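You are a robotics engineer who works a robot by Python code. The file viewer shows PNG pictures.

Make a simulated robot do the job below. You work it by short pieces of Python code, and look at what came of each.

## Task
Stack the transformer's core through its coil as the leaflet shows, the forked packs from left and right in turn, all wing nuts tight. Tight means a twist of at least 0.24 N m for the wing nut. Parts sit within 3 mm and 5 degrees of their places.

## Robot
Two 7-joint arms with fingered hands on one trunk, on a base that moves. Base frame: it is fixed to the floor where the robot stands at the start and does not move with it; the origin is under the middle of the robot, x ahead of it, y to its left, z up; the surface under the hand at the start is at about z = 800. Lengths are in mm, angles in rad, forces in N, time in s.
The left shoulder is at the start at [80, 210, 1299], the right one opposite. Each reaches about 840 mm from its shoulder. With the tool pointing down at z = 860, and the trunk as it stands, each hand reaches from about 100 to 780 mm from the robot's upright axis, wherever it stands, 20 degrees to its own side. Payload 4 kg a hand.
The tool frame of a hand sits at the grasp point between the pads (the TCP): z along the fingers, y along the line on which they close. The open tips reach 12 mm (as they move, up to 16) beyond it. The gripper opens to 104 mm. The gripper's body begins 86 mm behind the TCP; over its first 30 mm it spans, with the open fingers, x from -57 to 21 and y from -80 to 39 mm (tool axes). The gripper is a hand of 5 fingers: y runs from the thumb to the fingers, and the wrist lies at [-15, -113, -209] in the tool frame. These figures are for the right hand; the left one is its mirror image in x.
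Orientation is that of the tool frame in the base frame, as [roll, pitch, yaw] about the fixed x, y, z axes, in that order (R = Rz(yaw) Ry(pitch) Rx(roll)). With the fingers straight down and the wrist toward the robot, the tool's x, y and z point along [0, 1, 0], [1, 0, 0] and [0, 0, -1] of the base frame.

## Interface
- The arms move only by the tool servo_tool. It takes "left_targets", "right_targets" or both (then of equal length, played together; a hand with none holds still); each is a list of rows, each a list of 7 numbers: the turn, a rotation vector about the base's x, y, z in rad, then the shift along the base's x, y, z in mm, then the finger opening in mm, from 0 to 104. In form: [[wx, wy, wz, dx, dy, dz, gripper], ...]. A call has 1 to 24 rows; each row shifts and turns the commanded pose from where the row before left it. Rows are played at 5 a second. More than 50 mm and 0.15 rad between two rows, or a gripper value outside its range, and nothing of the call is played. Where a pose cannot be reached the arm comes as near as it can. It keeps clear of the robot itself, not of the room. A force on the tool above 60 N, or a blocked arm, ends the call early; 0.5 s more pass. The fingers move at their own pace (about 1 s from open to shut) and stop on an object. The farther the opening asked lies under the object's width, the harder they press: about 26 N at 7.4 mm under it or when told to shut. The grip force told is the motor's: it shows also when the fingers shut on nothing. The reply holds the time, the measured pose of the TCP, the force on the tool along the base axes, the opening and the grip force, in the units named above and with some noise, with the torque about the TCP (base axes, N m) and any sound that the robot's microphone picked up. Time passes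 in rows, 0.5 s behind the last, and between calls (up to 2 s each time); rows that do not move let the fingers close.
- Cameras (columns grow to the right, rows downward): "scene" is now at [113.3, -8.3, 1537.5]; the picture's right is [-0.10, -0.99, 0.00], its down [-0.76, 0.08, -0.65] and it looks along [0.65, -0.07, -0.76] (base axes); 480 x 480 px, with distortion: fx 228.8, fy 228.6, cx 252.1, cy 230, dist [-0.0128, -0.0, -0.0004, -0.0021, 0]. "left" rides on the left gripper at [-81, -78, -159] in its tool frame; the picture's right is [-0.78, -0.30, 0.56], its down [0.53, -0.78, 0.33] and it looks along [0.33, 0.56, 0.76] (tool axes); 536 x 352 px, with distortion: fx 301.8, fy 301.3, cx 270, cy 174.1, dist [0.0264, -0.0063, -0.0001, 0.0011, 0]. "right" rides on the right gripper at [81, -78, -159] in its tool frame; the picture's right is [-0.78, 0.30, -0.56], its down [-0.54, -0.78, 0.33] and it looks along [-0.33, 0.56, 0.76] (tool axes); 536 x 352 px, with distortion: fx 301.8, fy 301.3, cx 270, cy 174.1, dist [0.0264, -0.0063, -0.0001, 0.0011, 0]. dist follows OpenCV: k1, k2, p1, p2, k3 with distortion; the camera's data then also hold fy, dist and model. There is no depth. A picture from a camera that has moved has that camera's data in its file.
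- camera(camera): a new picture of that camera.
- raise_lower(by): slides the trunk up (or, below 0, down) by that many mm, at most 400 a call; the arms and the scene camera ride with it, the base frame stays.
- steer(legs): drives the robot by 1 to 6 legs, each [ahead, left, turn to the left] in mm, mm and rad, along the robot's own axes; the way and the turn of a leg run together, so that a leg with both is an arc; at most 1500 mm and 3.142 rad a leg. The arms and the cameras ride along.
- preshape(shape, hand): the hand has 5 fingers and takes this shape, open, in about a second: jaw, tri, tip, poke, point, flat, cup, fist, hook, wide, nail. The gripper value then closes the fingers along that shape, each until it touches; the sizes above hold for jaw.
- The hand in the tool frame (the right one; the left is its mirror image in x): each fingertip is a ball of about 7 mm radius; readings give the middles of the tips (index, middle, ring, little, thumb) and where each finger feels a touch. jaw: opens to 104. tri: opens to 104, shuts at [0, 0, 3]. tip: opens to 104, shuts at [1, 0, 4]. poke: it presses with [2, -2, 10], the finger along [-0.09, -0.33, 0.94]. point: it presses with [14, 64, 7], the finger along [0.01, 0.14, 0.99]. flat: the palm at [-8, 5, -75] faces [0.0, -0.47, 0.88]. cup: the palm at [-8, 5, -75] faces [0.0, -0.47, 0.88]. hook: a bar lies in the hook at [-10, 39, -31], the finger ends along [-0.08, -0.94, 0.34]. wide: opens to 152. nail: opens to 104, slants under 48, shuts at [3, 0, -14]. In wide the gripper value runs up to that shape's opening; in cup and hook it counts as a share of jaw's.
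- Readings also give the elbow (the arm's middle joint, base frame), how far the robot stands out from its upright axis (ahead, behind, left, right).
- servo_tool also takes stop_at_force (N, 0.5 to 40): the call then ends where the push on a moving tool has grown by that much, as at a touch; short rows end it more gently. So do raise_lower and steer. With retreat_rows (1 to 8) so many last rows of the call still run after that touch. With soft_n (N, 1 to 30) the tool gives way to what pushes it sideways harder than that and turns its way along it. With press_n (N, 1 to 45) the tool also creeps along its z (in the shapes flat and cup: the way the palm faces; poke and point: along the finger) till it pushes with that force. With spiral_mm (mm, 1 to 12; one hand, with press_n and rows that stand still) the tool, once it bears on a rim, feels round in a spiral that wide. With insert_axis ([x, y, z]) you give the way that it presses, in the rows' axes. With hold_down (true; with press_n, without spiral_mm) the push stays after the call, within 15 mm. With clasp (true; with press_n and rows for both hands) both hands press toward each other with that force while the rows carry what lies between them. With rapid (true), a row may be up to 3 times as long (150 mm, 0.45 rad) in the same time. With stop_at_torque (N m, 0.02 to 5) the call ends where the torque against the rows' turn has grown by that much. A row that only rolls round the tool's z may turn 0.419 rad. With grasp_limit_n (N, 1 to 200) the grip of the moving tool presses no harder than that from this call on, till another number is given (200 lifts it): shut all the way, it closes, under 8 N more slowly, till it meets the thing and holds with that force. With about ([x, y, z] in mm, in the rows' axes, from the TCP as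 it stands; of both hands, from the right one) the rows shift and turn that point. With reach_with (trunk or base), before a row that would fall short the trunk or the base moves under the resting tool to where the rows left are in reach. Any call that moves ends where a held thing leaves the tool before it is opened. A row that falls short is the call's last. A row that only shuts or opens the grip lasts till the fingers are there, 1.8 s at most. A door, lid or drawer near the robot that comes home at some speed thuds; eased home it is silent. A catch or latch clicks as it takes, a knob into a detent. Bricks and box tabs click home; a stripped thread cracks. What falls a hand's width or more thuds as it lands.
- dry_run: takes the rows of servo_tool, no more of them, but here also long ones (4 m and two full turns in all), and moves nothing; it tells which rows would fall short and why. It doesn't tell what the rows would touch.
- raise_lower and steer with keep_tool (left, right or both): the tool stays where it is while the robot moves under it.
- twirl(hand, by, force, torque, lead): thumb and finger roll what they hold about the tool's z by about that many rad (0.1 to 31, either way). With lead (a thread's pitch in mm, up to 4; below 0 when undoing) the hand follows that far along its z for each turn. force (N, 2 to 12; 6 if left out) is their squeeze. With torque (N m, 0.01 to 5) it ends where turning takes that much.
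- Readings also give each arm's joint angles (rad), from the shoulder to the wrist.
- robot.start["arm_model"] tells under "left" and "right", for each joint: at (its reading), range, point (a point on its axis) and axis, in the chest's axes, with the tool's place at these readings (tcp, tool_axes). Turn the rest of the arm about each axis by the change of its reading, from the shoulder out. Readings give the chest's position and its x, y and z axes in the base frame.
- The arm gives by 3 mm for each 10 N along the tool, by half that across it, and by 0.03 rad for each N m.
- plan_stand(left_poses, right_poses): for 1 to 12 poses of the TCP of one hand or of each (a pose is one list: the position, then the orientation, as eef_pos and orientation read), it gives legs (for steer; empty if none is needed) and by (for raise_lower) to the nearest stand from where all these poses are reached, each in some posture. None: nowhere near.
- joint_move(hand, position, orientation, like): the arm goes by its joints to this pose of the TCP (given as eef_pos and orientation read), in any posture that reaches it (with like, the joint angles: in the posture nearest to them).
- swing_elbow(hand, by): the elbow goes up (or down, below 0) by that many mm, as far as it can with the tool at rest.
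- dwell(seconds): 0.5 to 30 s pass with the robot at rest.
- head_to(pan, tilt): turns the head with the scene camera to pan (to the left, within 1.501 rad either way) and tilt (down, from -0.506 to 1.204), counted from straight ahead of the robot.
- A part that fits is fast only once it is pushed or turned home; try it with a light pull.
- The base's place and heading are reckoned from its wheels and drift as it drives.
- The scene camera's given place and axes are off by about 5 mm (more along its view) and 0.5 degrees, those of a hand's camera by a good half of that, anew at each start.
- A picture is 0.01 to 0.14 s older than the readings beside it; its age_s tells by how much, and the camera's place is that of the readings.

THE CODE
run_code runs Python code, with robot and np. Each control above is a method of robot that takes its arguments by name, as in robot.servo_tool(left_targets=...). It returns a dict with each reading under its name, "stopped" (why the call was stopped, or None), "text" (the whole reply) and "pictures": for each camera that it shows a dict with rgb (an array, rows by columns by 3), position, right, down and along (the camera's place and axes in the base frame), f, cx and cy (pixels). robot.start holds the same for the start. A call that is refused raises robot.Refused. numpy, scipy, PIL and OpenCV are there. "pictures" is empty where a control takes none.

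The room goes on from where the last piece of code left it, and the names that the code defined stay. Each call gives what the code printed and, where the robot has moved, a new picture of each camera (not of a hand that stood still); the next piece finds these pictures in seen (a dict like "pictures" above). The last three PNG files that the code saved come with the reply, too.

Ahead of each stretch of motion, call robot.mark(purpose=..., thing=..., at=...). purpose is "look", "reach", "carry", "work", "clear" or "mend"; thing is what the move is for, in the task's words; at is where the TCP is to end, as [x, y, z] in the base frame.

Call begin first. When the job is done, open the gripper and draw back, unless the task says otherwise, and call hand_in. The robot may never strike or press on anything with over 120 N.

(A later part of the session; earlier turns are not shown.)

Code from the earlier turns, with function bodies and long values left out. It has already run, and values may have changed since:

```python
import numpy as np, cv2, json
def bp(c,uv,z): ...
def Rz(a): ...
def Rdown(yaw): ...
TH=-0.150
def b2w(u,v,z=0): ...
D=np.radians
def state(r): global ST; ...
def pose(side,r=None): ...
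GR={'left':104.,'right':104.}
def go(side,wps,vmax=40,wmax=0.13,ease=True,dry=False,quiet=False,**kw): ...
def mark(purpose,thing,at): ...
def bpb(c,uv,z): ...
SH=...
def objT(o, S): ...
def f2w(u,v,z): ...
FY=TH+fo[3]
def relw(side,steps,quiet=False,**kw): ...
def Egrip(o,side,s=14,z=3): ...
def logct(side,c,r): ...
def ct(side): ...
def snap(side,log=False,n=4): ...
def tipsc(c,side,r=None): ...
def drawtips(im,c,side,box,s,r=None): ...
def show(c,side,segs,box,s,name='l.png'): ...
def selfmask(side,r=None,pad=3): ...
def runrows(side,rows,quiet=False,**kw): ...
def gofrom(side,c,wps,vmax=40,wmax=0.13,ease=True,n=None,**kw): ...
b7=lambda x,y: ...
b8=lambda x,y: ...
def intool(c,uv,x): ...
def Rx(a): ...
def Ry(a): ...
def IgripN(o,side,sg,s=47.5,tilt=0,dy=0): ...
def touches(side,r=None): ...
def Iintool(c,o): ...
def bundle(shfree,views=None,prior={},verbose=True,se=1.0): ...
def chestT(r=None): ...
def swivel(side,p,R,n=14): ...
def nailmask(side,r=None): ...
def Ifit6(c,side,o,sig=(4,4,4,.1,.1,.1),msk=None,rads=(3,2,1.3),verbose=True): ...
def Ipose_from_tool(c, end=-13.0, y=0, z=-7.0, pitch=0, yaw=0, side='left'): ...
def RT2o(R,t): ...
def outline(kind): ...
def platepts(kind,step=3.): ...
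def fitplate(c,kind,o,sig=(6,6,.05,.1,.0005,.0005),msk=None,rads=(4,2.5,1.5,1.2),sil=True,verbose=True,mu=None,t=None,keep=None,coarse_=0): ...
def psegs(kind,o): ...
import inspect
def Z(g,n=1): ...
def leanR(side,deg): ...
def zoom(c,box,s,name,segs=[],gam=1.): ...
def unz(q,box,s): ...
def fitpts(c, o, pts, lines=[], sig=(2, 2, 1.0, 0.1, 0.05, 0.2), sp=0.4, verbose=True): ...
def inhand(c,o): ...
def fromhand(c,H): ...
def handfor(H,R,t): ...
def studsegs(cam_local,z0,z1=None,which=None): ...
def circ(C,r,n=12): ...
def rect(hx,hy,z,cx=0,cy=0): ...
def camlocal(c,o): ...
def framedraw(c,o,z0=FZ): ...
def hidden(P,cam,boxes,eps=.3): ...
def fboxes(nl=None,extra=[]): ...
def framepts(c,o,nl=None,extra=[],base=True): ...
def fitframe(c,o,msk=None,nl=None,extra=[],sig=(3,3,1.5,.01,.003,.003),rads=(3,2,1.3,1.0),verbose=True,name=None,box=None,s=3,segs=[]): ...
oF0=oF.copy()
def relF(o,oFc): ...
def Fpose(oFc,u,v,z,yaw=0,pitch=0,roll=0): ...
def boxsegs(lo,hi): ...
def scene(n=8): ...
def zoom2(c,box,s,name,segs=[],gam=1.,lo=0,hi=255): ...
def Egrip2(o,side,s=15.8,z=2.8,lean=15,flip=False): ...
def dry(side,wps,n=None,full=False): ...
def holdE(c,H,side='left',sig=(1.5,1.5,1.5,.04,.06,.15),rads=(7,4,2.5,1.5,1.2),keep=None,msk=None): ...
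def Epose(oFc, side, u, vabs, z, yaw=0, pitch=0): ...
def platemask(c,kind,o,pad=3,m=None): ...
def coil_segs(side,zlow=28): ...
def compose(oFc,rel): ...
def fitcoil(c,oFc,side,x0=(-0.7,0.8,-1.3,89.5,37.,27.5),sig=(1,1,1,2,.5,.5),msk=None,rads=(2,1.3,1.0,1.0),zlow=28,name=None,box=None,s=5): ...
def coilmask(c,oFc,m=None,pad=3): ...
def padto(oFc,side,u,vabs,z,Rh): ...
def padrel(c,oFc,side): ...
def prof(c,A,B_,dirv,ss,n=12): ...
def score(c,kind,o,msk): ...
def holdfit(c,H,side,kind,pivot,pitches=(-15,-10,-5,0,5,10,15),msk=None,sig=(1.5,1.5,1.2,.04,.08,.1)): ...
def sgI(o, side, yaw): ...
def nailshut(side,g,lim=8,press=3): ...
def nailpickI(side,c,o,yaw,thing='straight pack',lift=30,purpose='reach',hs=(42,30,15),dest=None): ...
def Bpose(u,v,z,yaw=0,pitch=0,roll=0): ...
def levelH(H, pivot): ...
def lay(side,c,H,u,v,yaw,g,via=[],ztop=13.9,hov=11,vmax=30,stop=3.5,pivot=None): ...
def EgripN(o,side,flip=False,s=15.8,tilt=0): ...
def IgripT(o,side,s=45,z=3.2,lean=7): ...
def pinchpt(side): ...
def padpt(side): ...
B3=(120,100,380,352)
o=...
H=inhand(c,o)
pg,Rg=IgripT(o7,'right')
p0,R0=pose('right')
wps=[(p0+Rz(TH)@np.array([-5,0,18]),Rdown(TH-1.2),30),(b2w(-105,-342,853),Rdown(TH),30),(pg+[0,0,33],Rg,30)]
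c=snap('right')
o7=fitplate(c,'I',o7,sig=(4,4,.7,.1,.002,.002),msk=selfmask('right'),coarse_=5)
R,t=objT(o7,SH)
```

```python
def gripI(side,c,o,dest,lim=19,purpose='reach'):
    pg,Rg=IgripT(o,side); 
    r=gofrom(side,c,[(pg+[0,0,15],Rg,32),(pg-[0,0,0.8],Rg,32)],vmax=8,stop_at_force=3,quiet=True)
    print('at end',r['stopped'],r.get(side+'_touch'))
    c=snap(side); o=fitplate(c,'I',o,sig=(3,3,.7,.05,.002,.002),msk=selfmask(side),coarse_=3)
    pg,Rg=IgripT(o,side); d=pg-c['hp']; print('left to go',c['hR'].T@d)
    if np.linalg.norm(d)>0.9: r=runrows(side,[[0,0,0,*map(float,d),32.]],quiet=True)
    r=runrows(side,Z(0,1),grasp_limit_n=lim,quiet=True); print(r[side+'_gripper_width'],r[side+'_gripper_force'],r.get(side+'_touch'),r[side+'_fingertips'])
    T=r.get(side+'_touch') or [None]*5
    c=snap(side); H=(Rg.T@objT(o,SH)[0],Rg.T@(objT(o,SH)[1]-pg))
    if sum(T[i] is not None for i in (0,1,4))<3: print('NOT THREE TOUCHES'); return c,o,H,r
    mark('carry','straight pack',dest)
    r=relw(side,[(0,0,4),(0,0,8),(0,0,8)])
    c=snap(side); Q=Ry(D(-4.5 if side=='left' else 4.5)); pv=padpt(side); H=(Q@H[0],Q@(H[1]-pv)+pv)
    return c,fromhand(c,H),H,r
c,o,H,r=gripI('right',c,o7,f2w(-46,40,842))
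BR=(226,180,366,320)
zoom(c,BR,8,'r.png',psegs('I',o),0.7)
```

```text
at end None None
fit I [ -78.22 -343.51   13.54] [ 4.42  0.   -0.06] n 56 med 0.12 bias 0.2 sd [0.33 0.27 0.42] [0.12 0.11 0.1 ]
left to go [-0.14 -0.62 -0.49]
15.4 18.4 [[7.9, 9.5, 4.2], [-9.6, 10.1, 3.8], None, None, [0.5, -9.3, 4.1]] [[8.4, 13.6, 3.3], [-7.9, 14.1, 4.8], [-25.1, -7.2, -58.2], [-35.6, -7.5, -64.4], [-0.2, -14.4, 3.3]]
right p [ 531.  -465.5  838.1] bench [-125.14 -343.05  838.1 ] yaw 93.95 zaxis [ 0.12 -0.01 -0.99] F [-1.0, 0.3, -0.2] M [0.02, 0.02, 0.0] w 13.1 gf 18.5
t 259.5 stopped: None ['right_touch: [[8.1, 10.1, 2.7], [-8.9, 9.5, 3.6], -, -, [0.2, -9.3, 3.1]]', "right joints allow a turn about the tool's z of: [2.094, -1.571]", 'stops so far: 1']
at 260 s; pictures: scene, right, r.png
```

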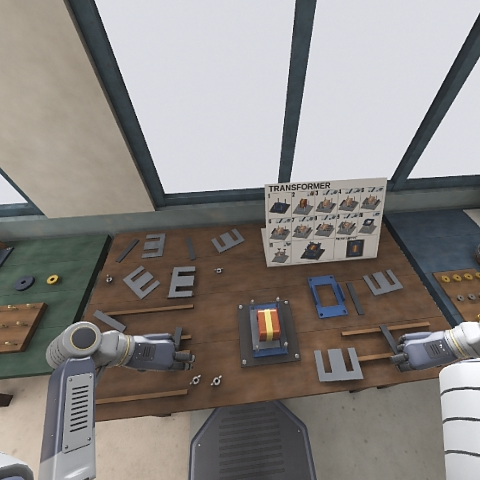

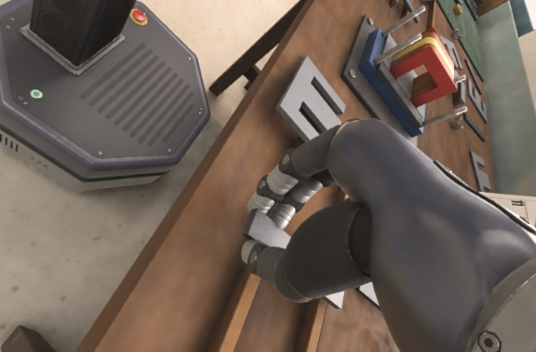

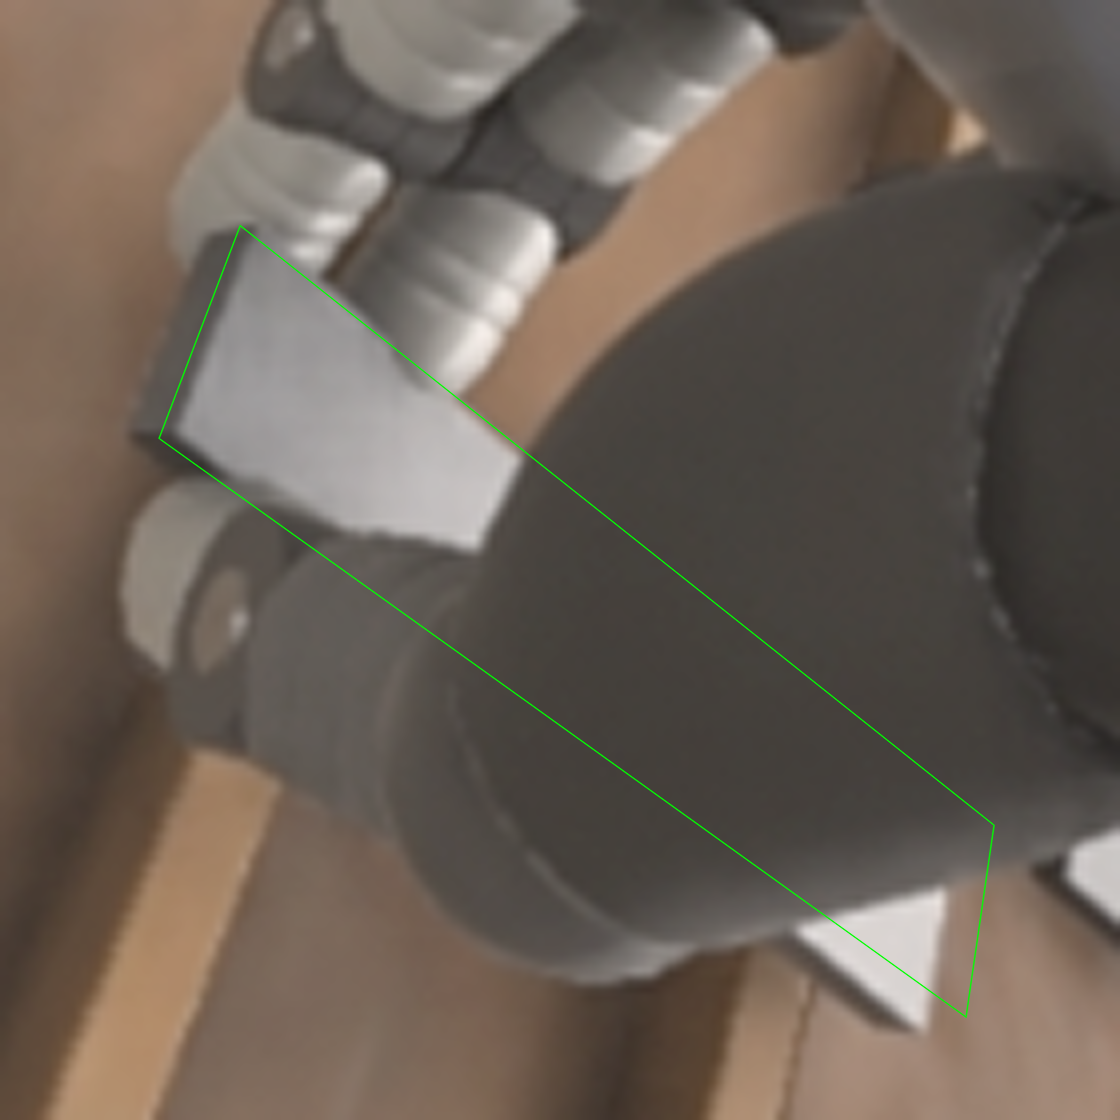

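```python
def fitItri(c,o,side,B,ni,nt,ft,fe,ie=None,sig=(2,2,2,.05,.05,.15)):
    s=-1 if side=='left' else 1   # y of the fingers' side
    pts=[((-57,9.5*s,6),unz(ni,B,8)),((-57,-9.5*s,6),unz(nt,B,8)),((57,-9.5*s,6),unz(ft,B,8))]
    ln=[((57,9.5,6),(57,-9.5,6),unz(fe,B,8))]+([((-57,9.5*s,6),(0,9.5*s,6),unz(ie,B,8))] if ie else [])
    o=fitpts(c,o,pts,ln,sig=sig); H=inhand(c,o); print('pad in I',H[0].T@(padpt(side)-H[1]),'droop',np.degrees(np.arcsin(H[0][2,0])).round(1)); return o,H
o,H=fitItri(c,o,'right',BR,(251,229),(174,430),(924,1031),(946,893),(520,458))
ph,Rh=handfor(H,*Fpose(oF0,-0.5,51,102,0,2))
p0,R0=pose('right')
wps=[(p0+Rz(TH)@np.array([20,50,60]),R0,0),(b2w(-70,-130,930),Rh,0),(ph+Rz(FY)@np.array([0,-15,17]),Rh,0),(ph+[0,0,3],Rh,0)]
dry('right',wps)
r=go('right',wps,vmax=40)
c=snap('right'); oh=fromhand(c,H)
oFc=fitframe(c,oF0,selfmask('right'),name='l.png',box=(50,150,370,352),s=4,segs=psegs('I',oh))
zoom(c,BR,8,'r.png',psegs('I',oh),0.7)
```

```text
fit [ -79.36 -342.76   25.92] [ 2.73 -1.68  7.23] res [ 0.2 -0.5 -0.1  0.4  0.2 -0.  -0.1 -0.2]
pad in I [-45.99  -0.63   3.66] droop 14.0
every row is in reach
right p [662.  -98.4 925.9] bench [-50.47  39.5  925.9 ] yaw 91.5 zaxis [ 0.21 -0.01 -0.98] F [-0.6, -0.3, 0.2] M [0.04, -0.02, -0.01] w 0.0 gf 6.4
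t 262.6 stopped: stopped in row 13 (right hand): the held thing left the tool; the commanded pose is now the measured one ["right joints allow a turn about the tool's z of: [2.443, -0.524]", 'stops so far: 1', 'stopped in row 13 (right hand): the held thing left the tool; the commanded pose is now the measured one']
frame [ 1.11  3.27 -0.83] [0.19 0.13 0.  ] n 139 / 374 med 0.16 sd [0.16 0.18 0.47] [0.07 0.11 0.15]
at 263 s; pictures: scene, right, l.png, r.png
```

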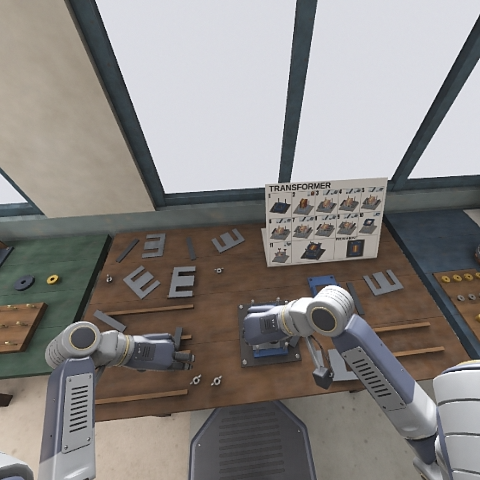

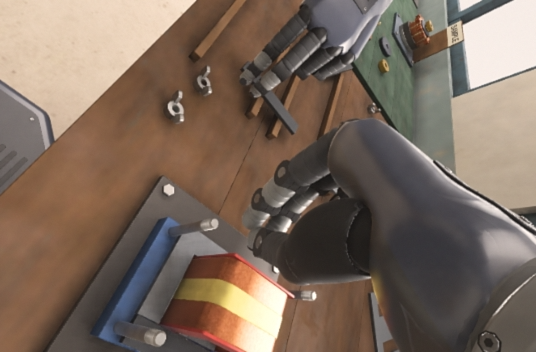

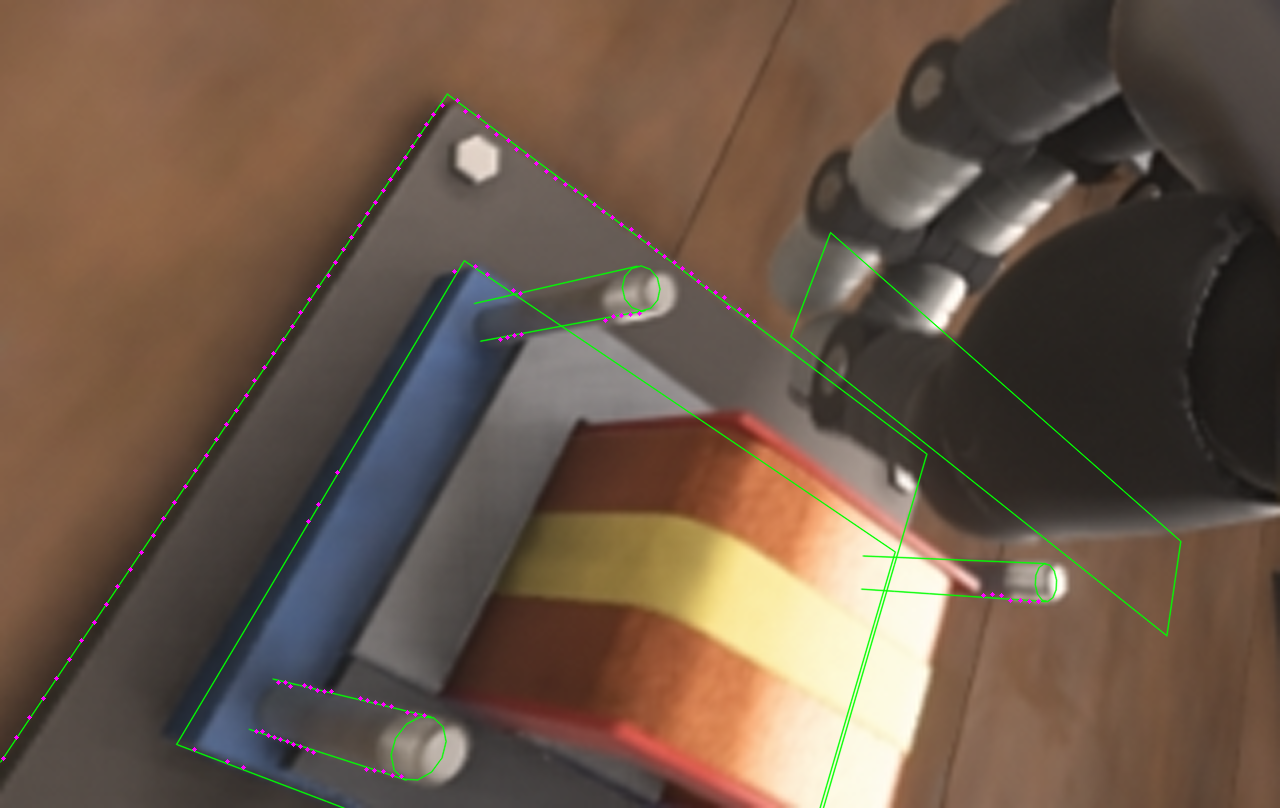

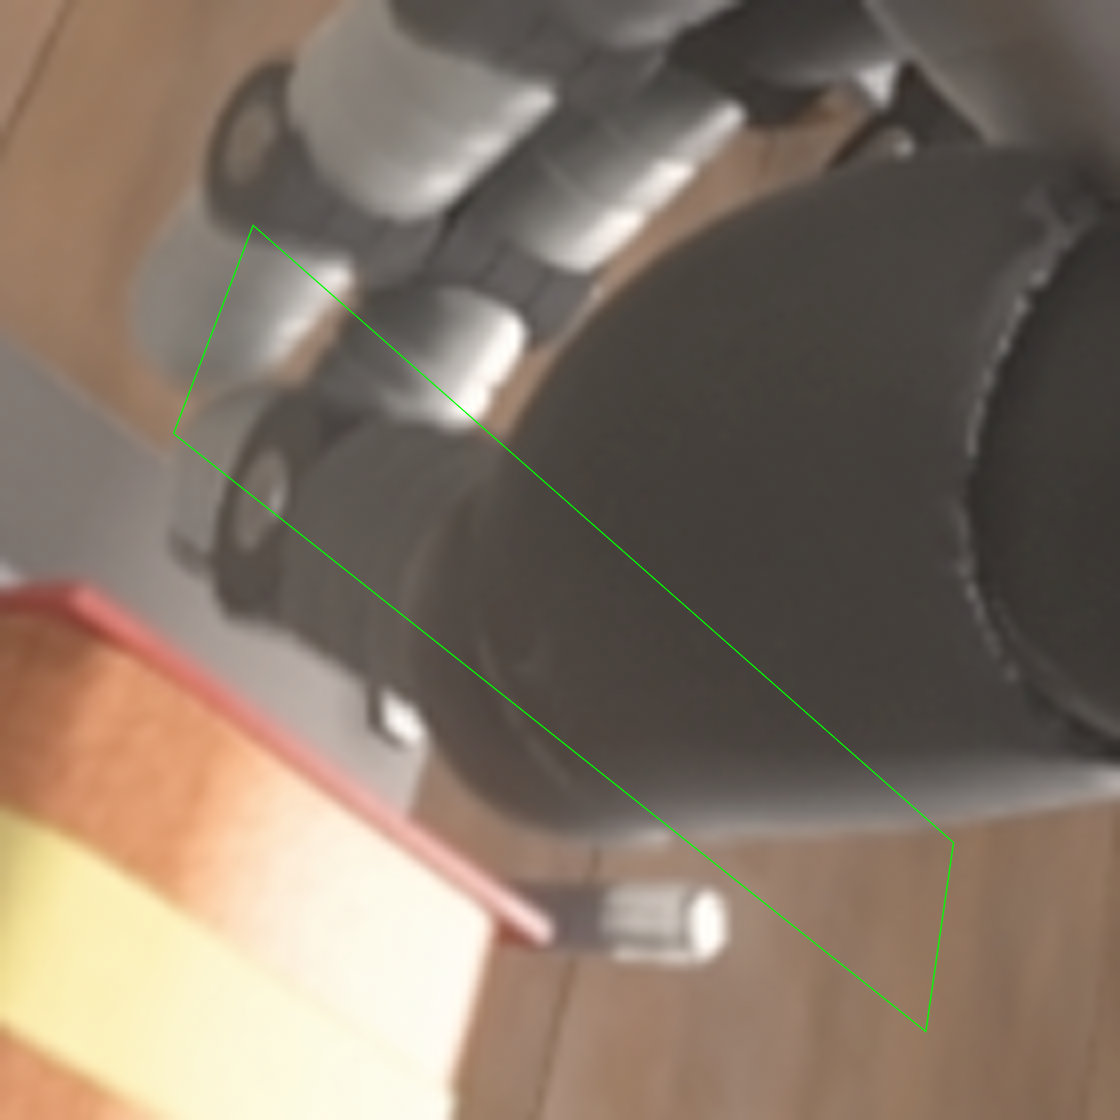

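```python
print(ST['text'])
zoom(c,(0,130,400,352),3.4,'r.png',[],0.7)
cl=snap('left'); zoom(cl,(60,0,360,180),4.4,'l.png',[],0.7)
scc=scene(); zoom(scc,(210,250,400,410),7,'s.png',[],0.7)
```

```text
clock: 262.6
left_eef_pos: [676.9, 141.7, 852.5]
left_orientation: [3.137, -0.116, -0.229]
left_ft_force: [-0.6, 0.2, 0.9]
left_moment: [-0.01, -0.05, 0.0]
left_gripper_width: 100.6
left_gripper_force: 0.0
left_shape: tri
left_fingertips: [[-7.4, 58.3, 2.4], [8.6, 59.4, 3.0], [25.2, -7.2, -54.9], [36.3, -9.2, -61.6], [0.0, -60.4, 1.8]]
left_joint angles: [-0.353, -0.288, 0.653, 1.887, 0.831, -1.761, -1.873]
left_elbow: [394.9, 220.7, 1013.7]
right_eef_pos: [662.0, -98.4, 925.9]
right_orientation: [3.124, 0.212, 3.014]
right_ft_force: [-0.6, -0.3, 0.2]
right_moment: [0.04, -0.02, -0.01]
right_gripper_width: 0.0
right_gripper_force: 6.4
right_shape: tri
right_fingertips: [[9.6, 6.9, 4.4], [-9.2, 5.6, 4.0], [-24.4, -6.7, -55.1], [-36.1, -7.9, -61.9], [0.8, -5.8, 3.4]]
right_joint angles: [-1.234, -0.363, 0.777, 2.145, 0.726, -1.351, -1.068]
right_elbow: [364.8, -334.5, 1021.2]
right joints allow a turn about the tool's z of: [2.443, -0.524]
trunk travel left (down, up): [-673.0, 167.0]
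robot x, y, heading: [384.9, -10.0, -0.141]
stands out: [335.0, 270.0, 361.0, 387.0]
chest position: [383.4, -13.4, 1299.9]
chest axes: [[0.9901, -0.1405, -0.0005], [0.1405, 0.9901, 0.0007], [0.0004, -0.0008, 1.0]]
head pan, tilt: [-0.105, 0.86]
stops so far: 1
stopped in row 13 (right hand): the held thing left the tool; the commanded pose is now the measured one
at 263 s; pictures: r.png, l.png, s.png
```

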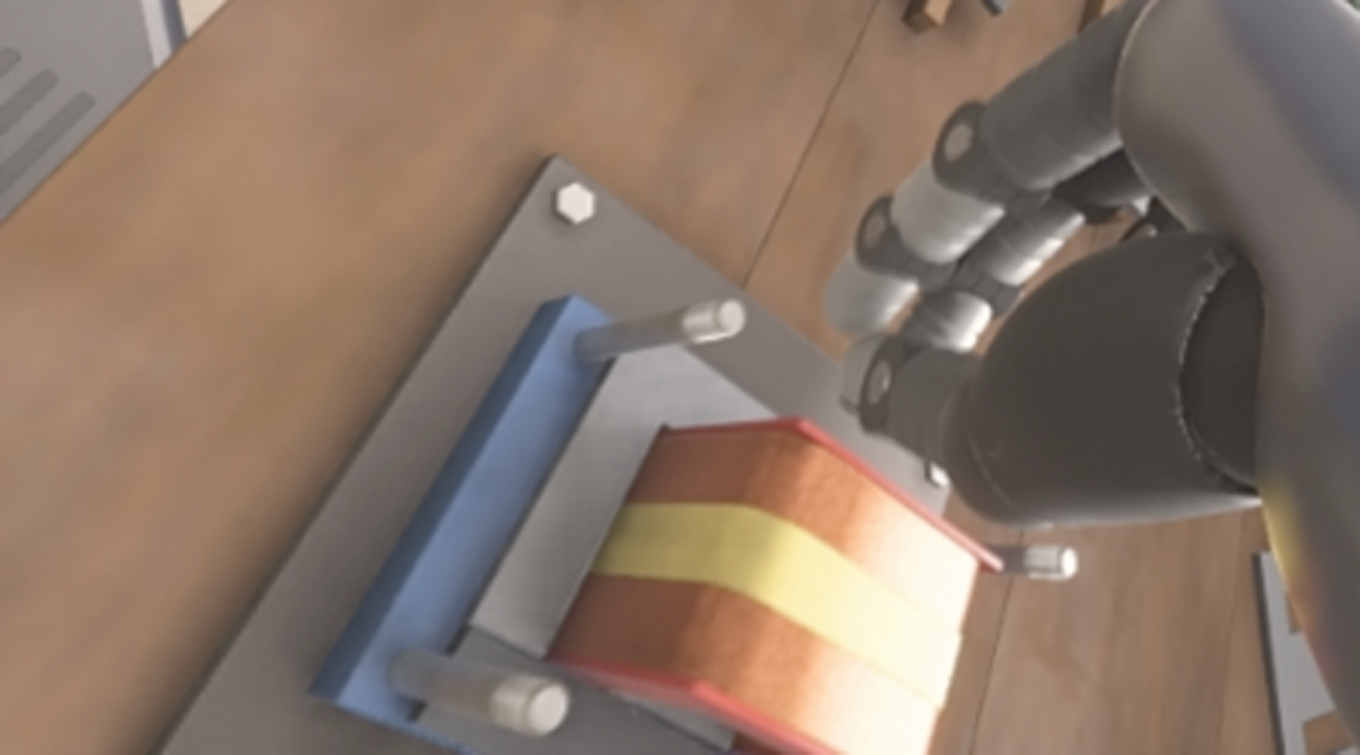

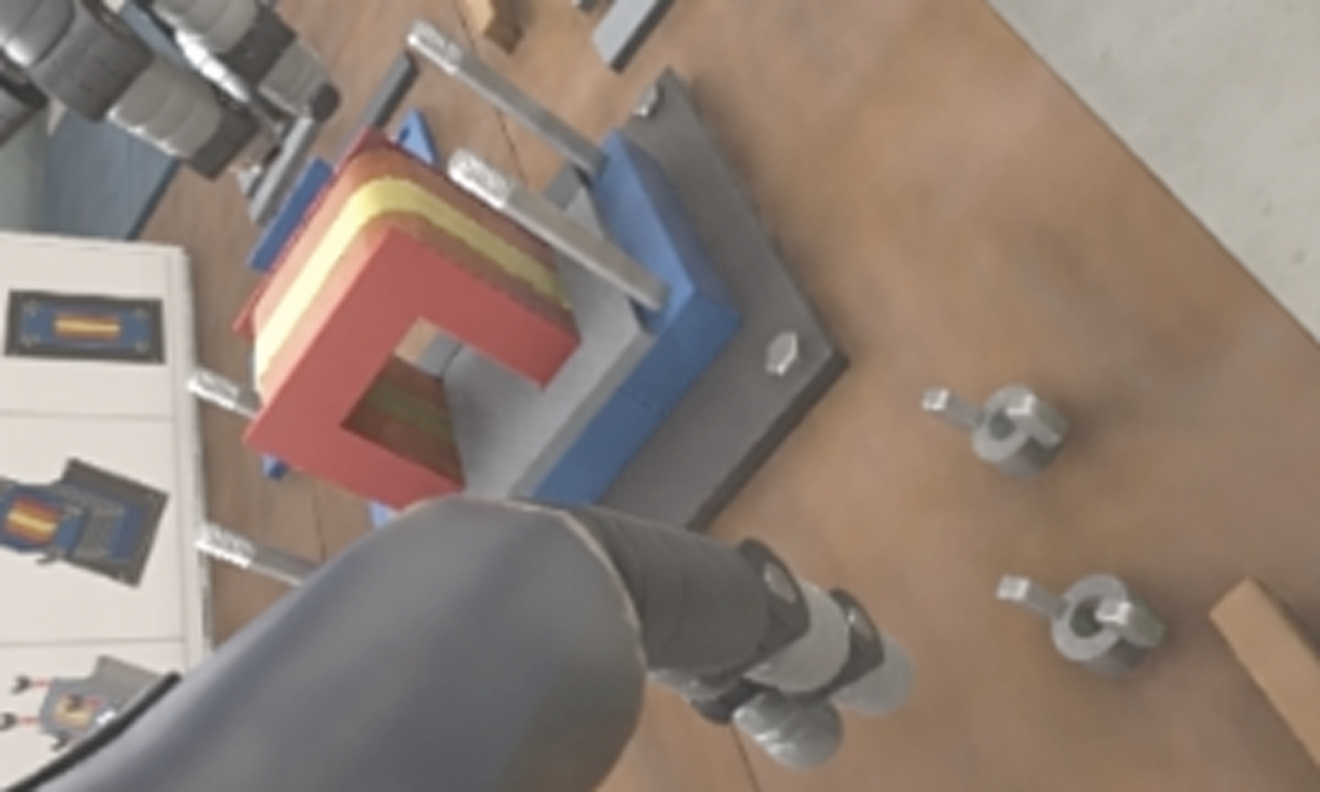

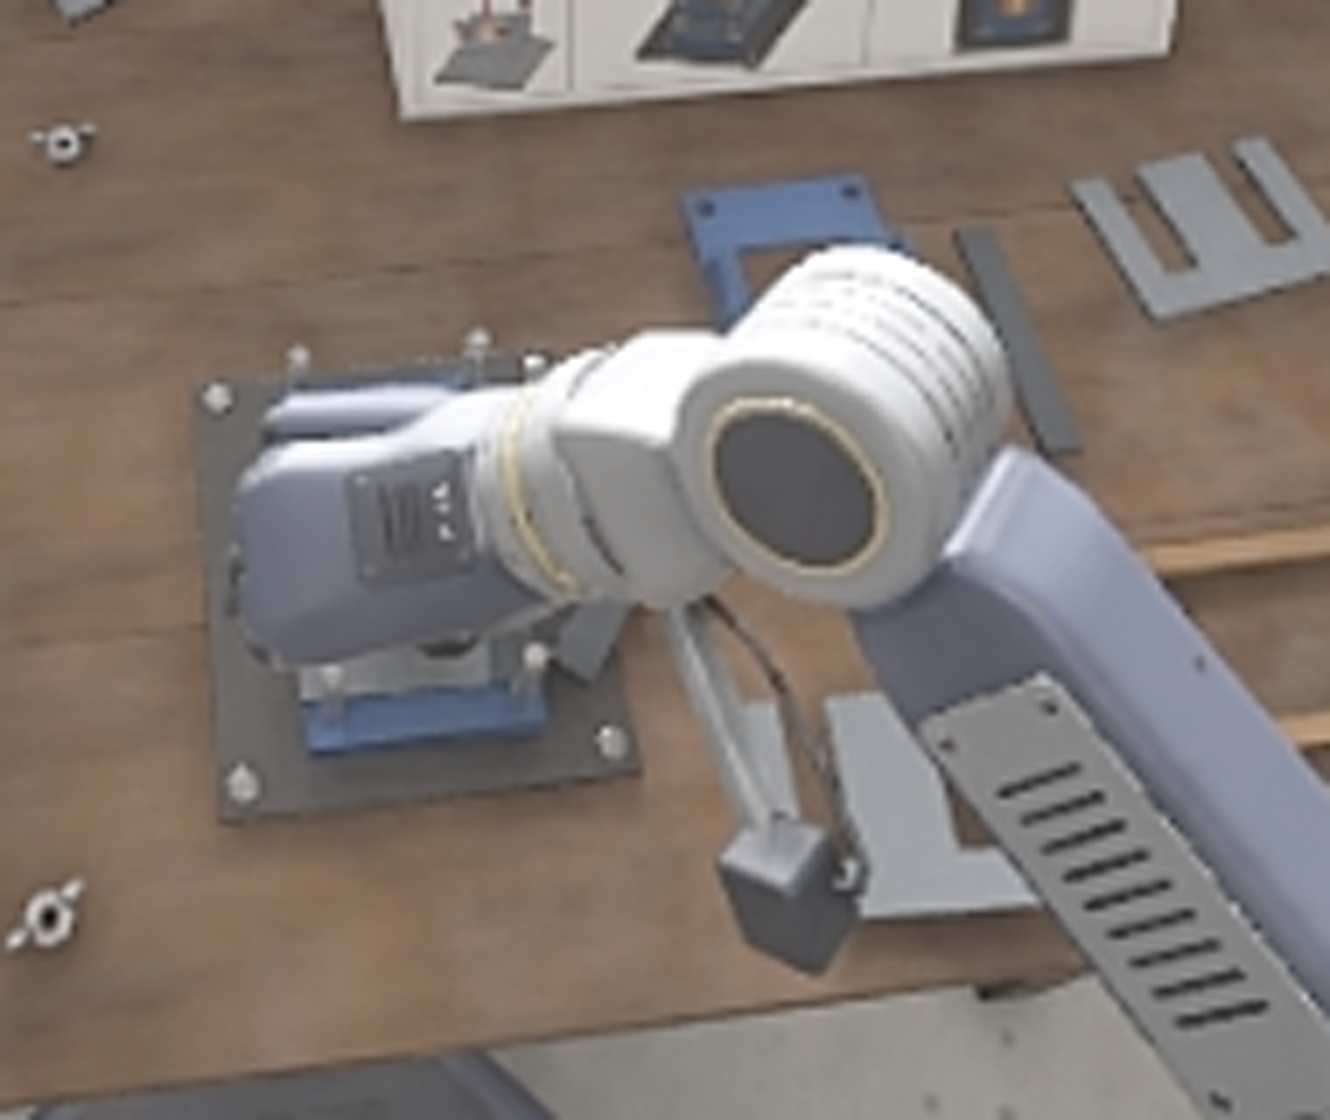

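```python
BS=(210,250,400,410)
A=bpb(scc,unz((553,660),BS,7),814); B_=bpb(scc,unz((588,684),BS,7),814); C_=bpb(scc,unz((630,608),BS,7),814)
print(A,B_,C_, np.degrees(np.arctan2(*(C_-B_)[1::-1])))
```

```text
[-47.09 -51.21 814.  ] [-57.47 -63.63 814.  ] [-30.25 -87.35 814.  ] -41.06545292001904
at 263 s; pictures: none, as the robot has not moved
```

```python
o7=np.array([-9,-95,5.4,D(-41),0,D(5.4)])
of_=o7*[1,1,1,1,0,0]
sg=sgI(of_,'right',49); pg,Rg=IgripN(of_,'right',sg,s=0)
mark('mend','straight pack',pg)
r=state(robot.preshape(shape='nail',hand='right')); GR['right']=104
r=go('right',[(b2w(-35,-70,915),Rdown(TH+1.1),29),(pg+Rz(TH)@np.array([-8,-12,60]),Rg,29),(pg+[0,0,26],Rg,29)],vmax=30)
c=snap('right')
o7=fitplate(c,'I',o7,sig=(8,8,1.5,.15,.05,.03),msk=nailmask('right'),coarse_=10)
show(c,'right',psegs('I',o7),(60,40,400,352),3.5)
scc=scene(); zoom2(scc,(230,280,350,390),5.5,'s.png',psegs('I',o7),0.8)
```

```text
right p [ 681.4 -235.6  824.2] bench [-10.78 -93.26 824.2 ] yaw 49.0 zaxis [ 0.  0. -1.] F [-0.2, -0.5, 0.4] M [-0.02, 0.01, -0.02] w 28.9 gf 0.0
t 266.6 stopped: None ["right joints allow a turn about the tool's z of: [2.443, -1.047]", 'stops so far: 1']
fit I [ -6.48 -93.25   6.08] [-39.07   4.78   5.28] n 57 med 0.11 bias 0.15 sd [0.7  0.58 1.39] [0.56 1.7  1.2 ]
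at 267 s; pictures: scene, right, l.png, s.png
```

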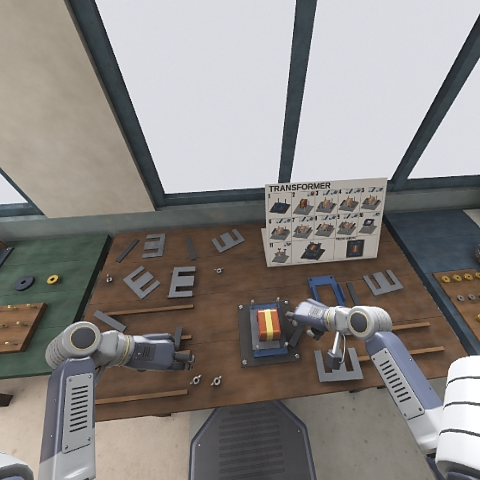

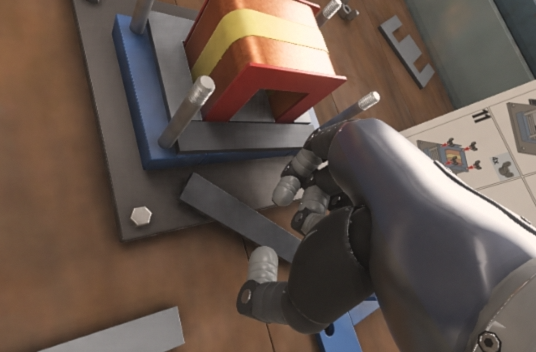

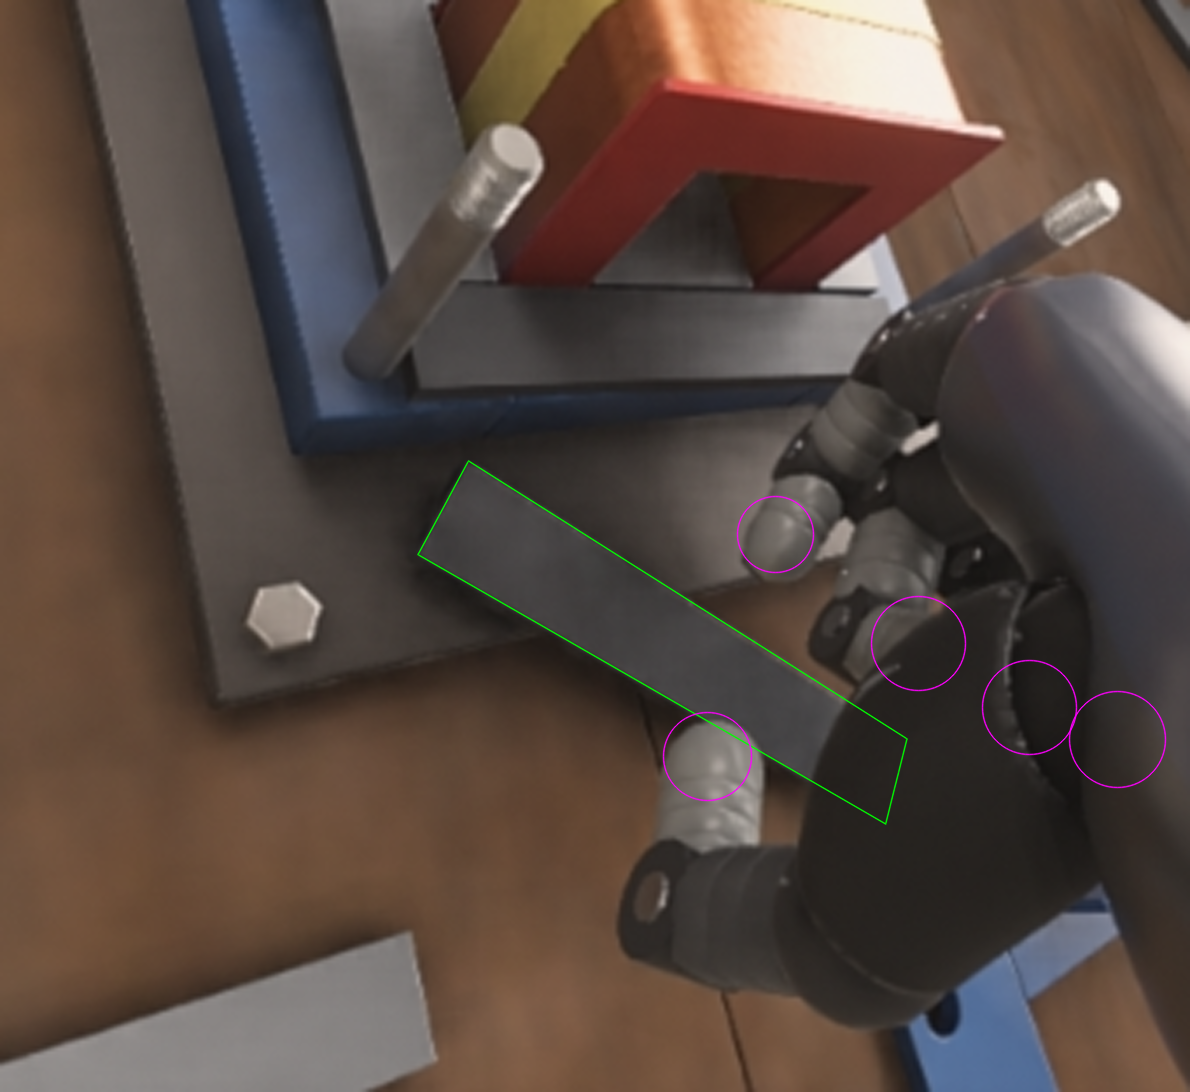

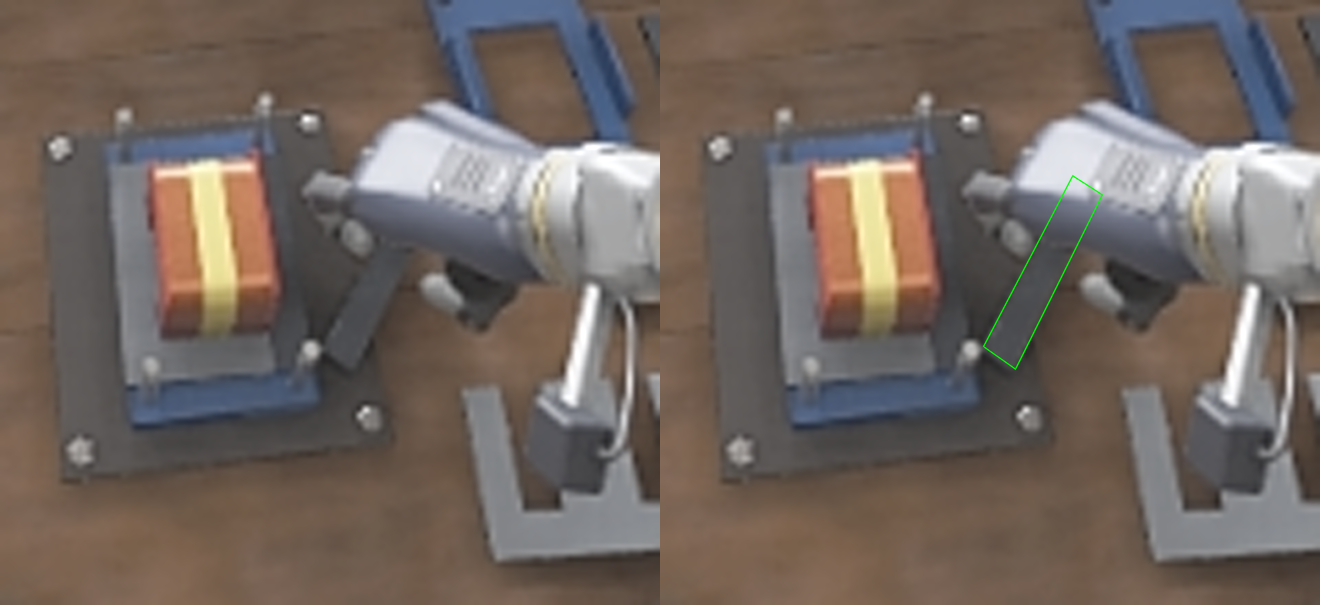

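```python
def pinchpt(side): return np.array([0.,0,-7.5]) if side=='left' else np.array([-3.8,-1.0,-7.5])
sg=sgI(o7,'right',49); pg,Rg=IgripN(o7,'right',sg,s=0)
H=(Rg.T@objT(o7,SH)[0],Rg.T@(objT(o7,SH)[1]-pg))
r=gofrom('right',c,[(pg+[0,0,13],Rg,28),(pg+[0,0,2],Rg,28)],vmax=6,stop_at_force=3)
r=runrows('right',Z(28,1),press_n=3,quiet=True)
r=nailshut('right',28)
if r['right_gripper_force']>5 and r['right_gripper_width']>8:
    r=relw('right',[(0,0,4),(0,-2,8),(0,-4,8)])
c=snap('right'); o,H=holdfit(c,H,'right','I',pinchpt('right'),pitches=(-20,-15,-10,-5,0,5,10,15))
show(c,'right',psegs('I',o),B3,4)
```

```text
right p [ 684.8 -232.7  800.9] bench [ -7.86 -89.88 800.9 ] yaw 50.66 zaxis [-0.    0.12 -0.99] F [0.0, 0.4, 0.2] M [-0.02, 0.0, -0.01] w 27.7 gf 0.2
t 268.3 stopped: None ["right joints allow a turn about the tool's z of: [2.793, -1.047]", 'stops so far: 1']
down [ -9.39 -89.1  799.6 ] [1.5, 0.2, 2.1] None [[6.0, 17.8, -7.3], None, None, None, None]
 shut 15.7 7.9 [1.4, 0.6, 3.2] [[1.1, 9.2, -8.8], None, None, None, [0.1, -9.6, -10.7]] None
right p [ 681.8 -237.3  819. ] bench [-10.14 -94.88 819.  ] yaw 50.7 zaxis [-0.    0.12 -0.99] F [-0.3, -0.9, -1.5] M [-0.04, 0.0, 0.04] w 14.8 gf 7.5
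t 272.6 stopped: None ['right_touch: [[0.3, 9.0, -9.9], -, -, -, [1.1, -9.8, -9.8]]', "right joints allow a turn about the tool's z of: [2.618, -1.047]", 'stops so far: 1']
held: score 32.8 o [  -8.03 -100.85   24.83] [-39.16   5.5    6.16] pivot in part [0.15 0.71 0.47]
at 273 s; pictures: scene, right, l.png
```

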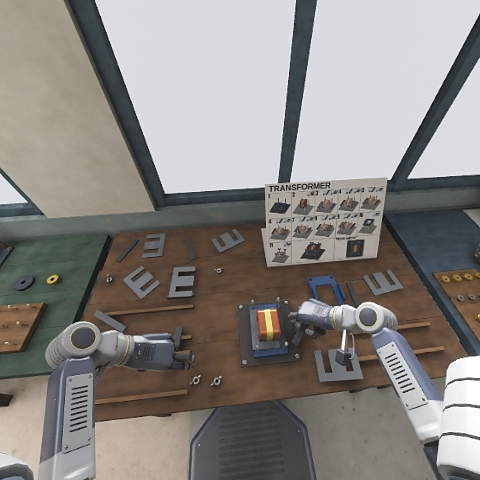

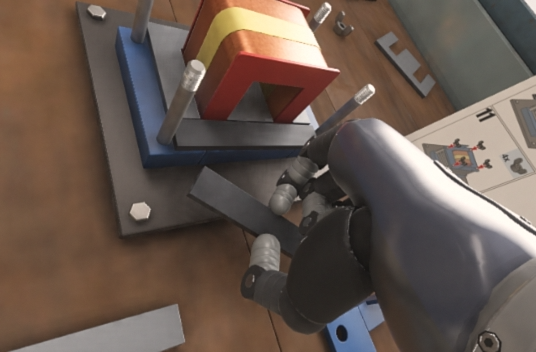

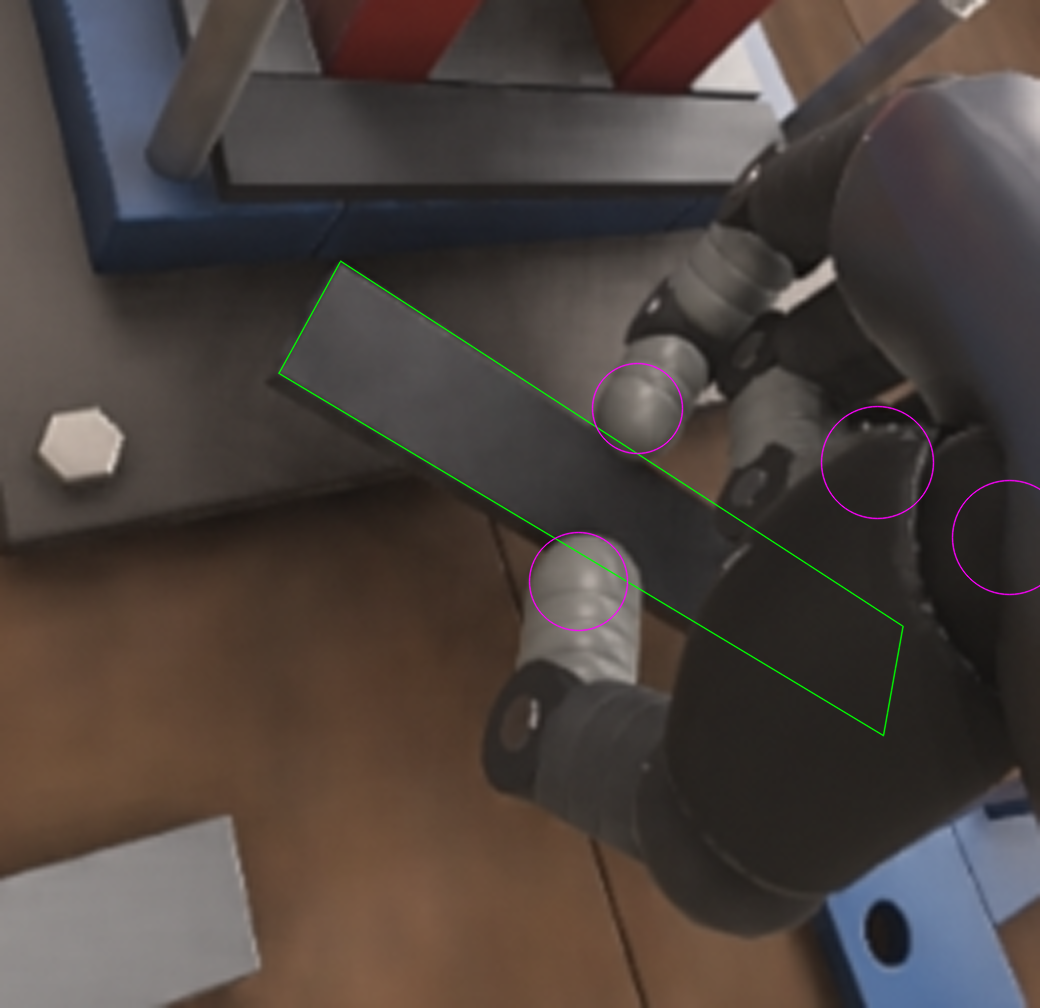

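```python
mark('mend','straight pack',b2w(-85,-305,808))
Hl=levelH(H,pinchpt('right')); pv,Rv=handfor(Hl,*Bpose(-40,-170,42,-20))
r=lay('right',c,H,-85,-305,0,30,via=[(c['hp']+Rz(TH)@np.array([-3,-14,12]),c['hR'],0),(pv,Rv,0)],ztop=12.5,hov=9,vmax=28)
c=snap('right')
o7=fitplate(c,'I',np.array([-85,-305,12.5,0,0,0]),sig=(4,4,.7,.1,.002,.002),msk=nailmask('right'),coarse_=6)
def IgripT(o,side,s=45.3,z=2.3,lean=-1.5):
    R,t=objT(o,SH)
    if (Rz(-TH)@R)[0,0]<0: R=R@Rz(np.pi)
    Rg=R@Rdown(-np.pi/2 if side=='left' else np.pi/2)@leanR(side,lean)
    return R@np.array([-s,0,z])+t-Rg@padpt(side),Rg
def totri(side,c,o,purpose='reach'):
    pg,Rg=IgripT(o,side); mark(purpose,'straight pack',pg)
    r=gofrom(side,c,[(c['hp']+[0,0,16],c['hR'],30),(pg+[0,0,31],Rg,30)],vmax=25,quiet=True)
    r=state(robot.preshape(shape='tri',hand=side)); GR[side]=104
    c=snap(side); o=fitplate(c,'I',o,sig=(4,4,.7,.1,.002,.002),msk=selfmask(side),coarse_=5)
    return c,o
c,o7=totri('right',c,o7,'mend')
show(c,'right',psegs('I',o7),B3,4)
```

```text
hover [ -87.81 -302.98  813.54] [0.8, 0.6, -1.7] 14.8
right p [ 573.  -431.8  810.5] bench [ -88.65 -303.45  810.5 ] yaw 90.02 zaxis [ 0.  0. -1.] F [-0.1, 0.2, -1.0] M [0.0, 0.0, 0.01] w 14.8 gf 8.2
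t 276.7 stopped: stopped in row 4 (right hand): the force on the tool changed by as much as was asked; the commanded pose now lies on the row's line, as far along as the tool got ['right_touch: [[0.2, 9.0, -10.5], -, -, -, [0.7, -10.4, -10.0]]', "right joints allow a turn about the tool's z of: [2.094, -1.92]", 'stops so far: 1', "stopped in row 4 (right hand): the force on the tool changed by as much as was asked; the commanded pose now lies on the row's line, as far along as the tool got"]
fit I [ -84.43 -305.76   12.55] [-0.84  0.   -0.01] n 66 med 0.17 bias 0.05 sd [0.17 0.37 0.66] [0.22 0.11 0.11]
fit I [ -85.58 -304.42   12.57] [-0.6   0.01 -0.01] n 43 med 0.06 bias 0.04 sd [0.28 0.37 0.68] [0.38 0.11 0.11]
at 280 s; pictures: scene, right, l.png
```

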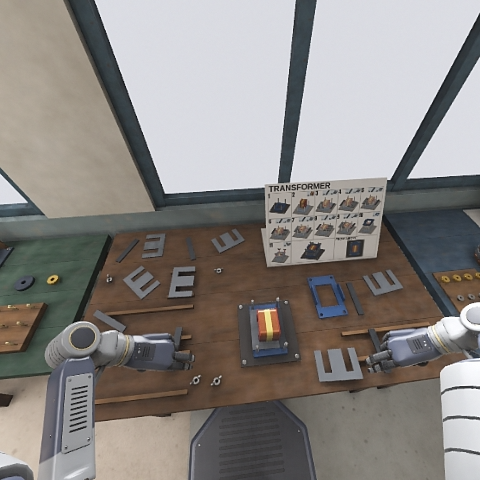

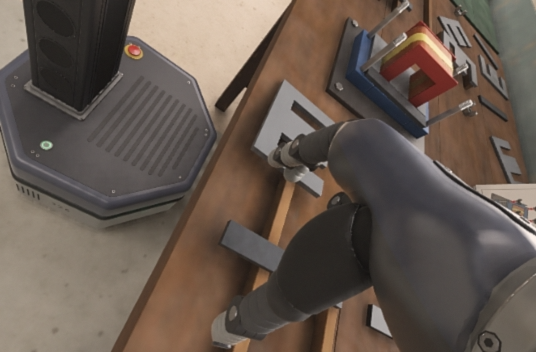

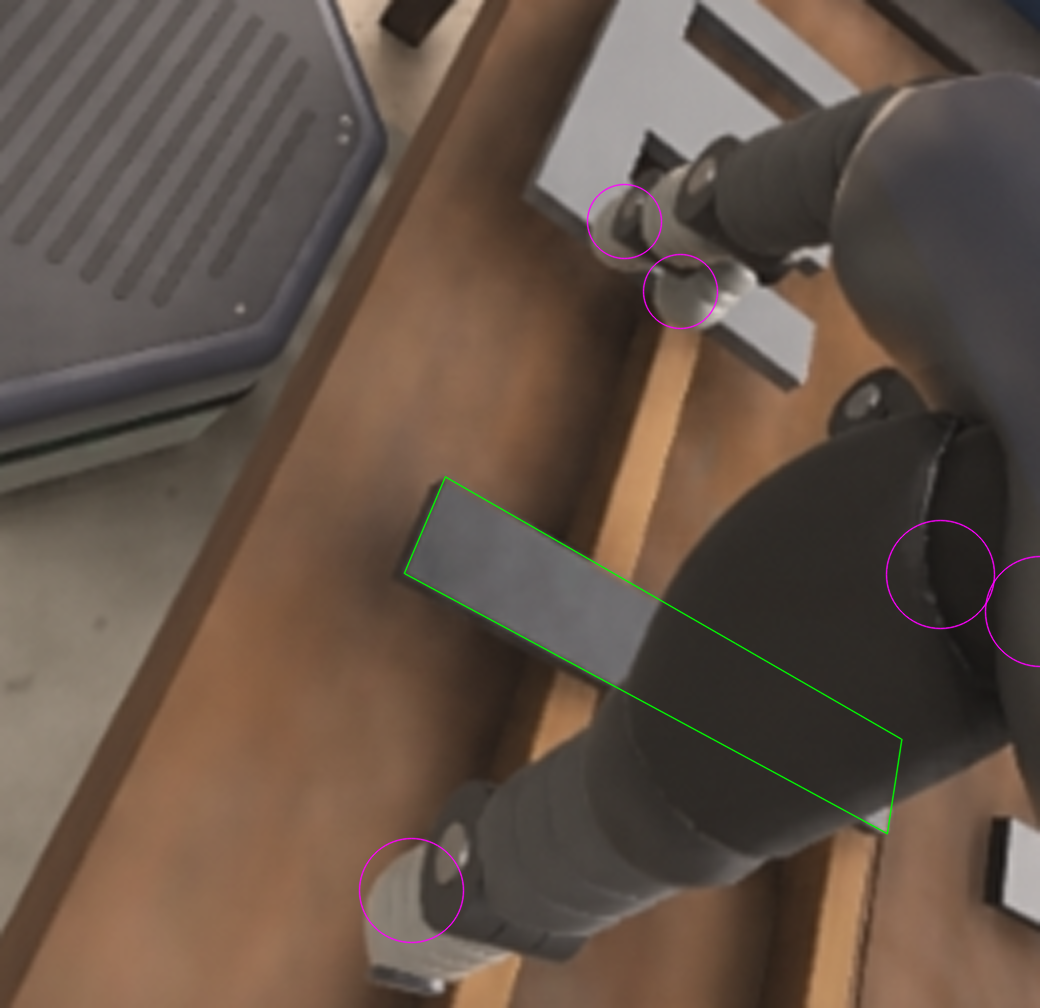

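```python
c,o,H,r=gripI('right',c,o7,f2w(-46,40,842))
zoom(c,BR,8,'r.png',psegs('I',o),0.7)
```

```text
at end None None
fit I [ -85.02 -305.65   12.55] [-0.76  0.   -0.02] n 53 med 0.12 bias -0.01 sd [0.32 0.32 0.67] [0.1  0.11 0.11]
left to go [-0.72  0.73  0.67]
12.6 18.5 [[8.2, 8.1, 4.0], [-9.3, 9.7, 3.7], None, None, [0.3, -11.3, 3.4]] [[8.3, 12.5, 4.5], [-8.2, 13.1, 4.4], [-24.7, -6.3, -60.3], [-35.2, -7.8, -65.3], [0.2, -15.9, 2.6]]
right p [ 531.5 -424.2  837.6] bench [-130.82 -302.14  837.6 ] yaw 89.45 zaxis [-0.03  0.01 -1.  ] F [-0.8, 0.5, -1.1] M [0.01, 0.05, 0.01] w 12.5 gf 18.9
t 285.6 stopped: None ['right_touch: [[7.5, 7.7, 4.2], [-9.1, 8.5, 4.4], -, -, [0.0, -10.0, 3.2]]', "right joints allow a turn about the tool's z of: [1.92, -2.094]", 'stops so far: 1']
at 286 s; pictures: scene, right, r.png
```

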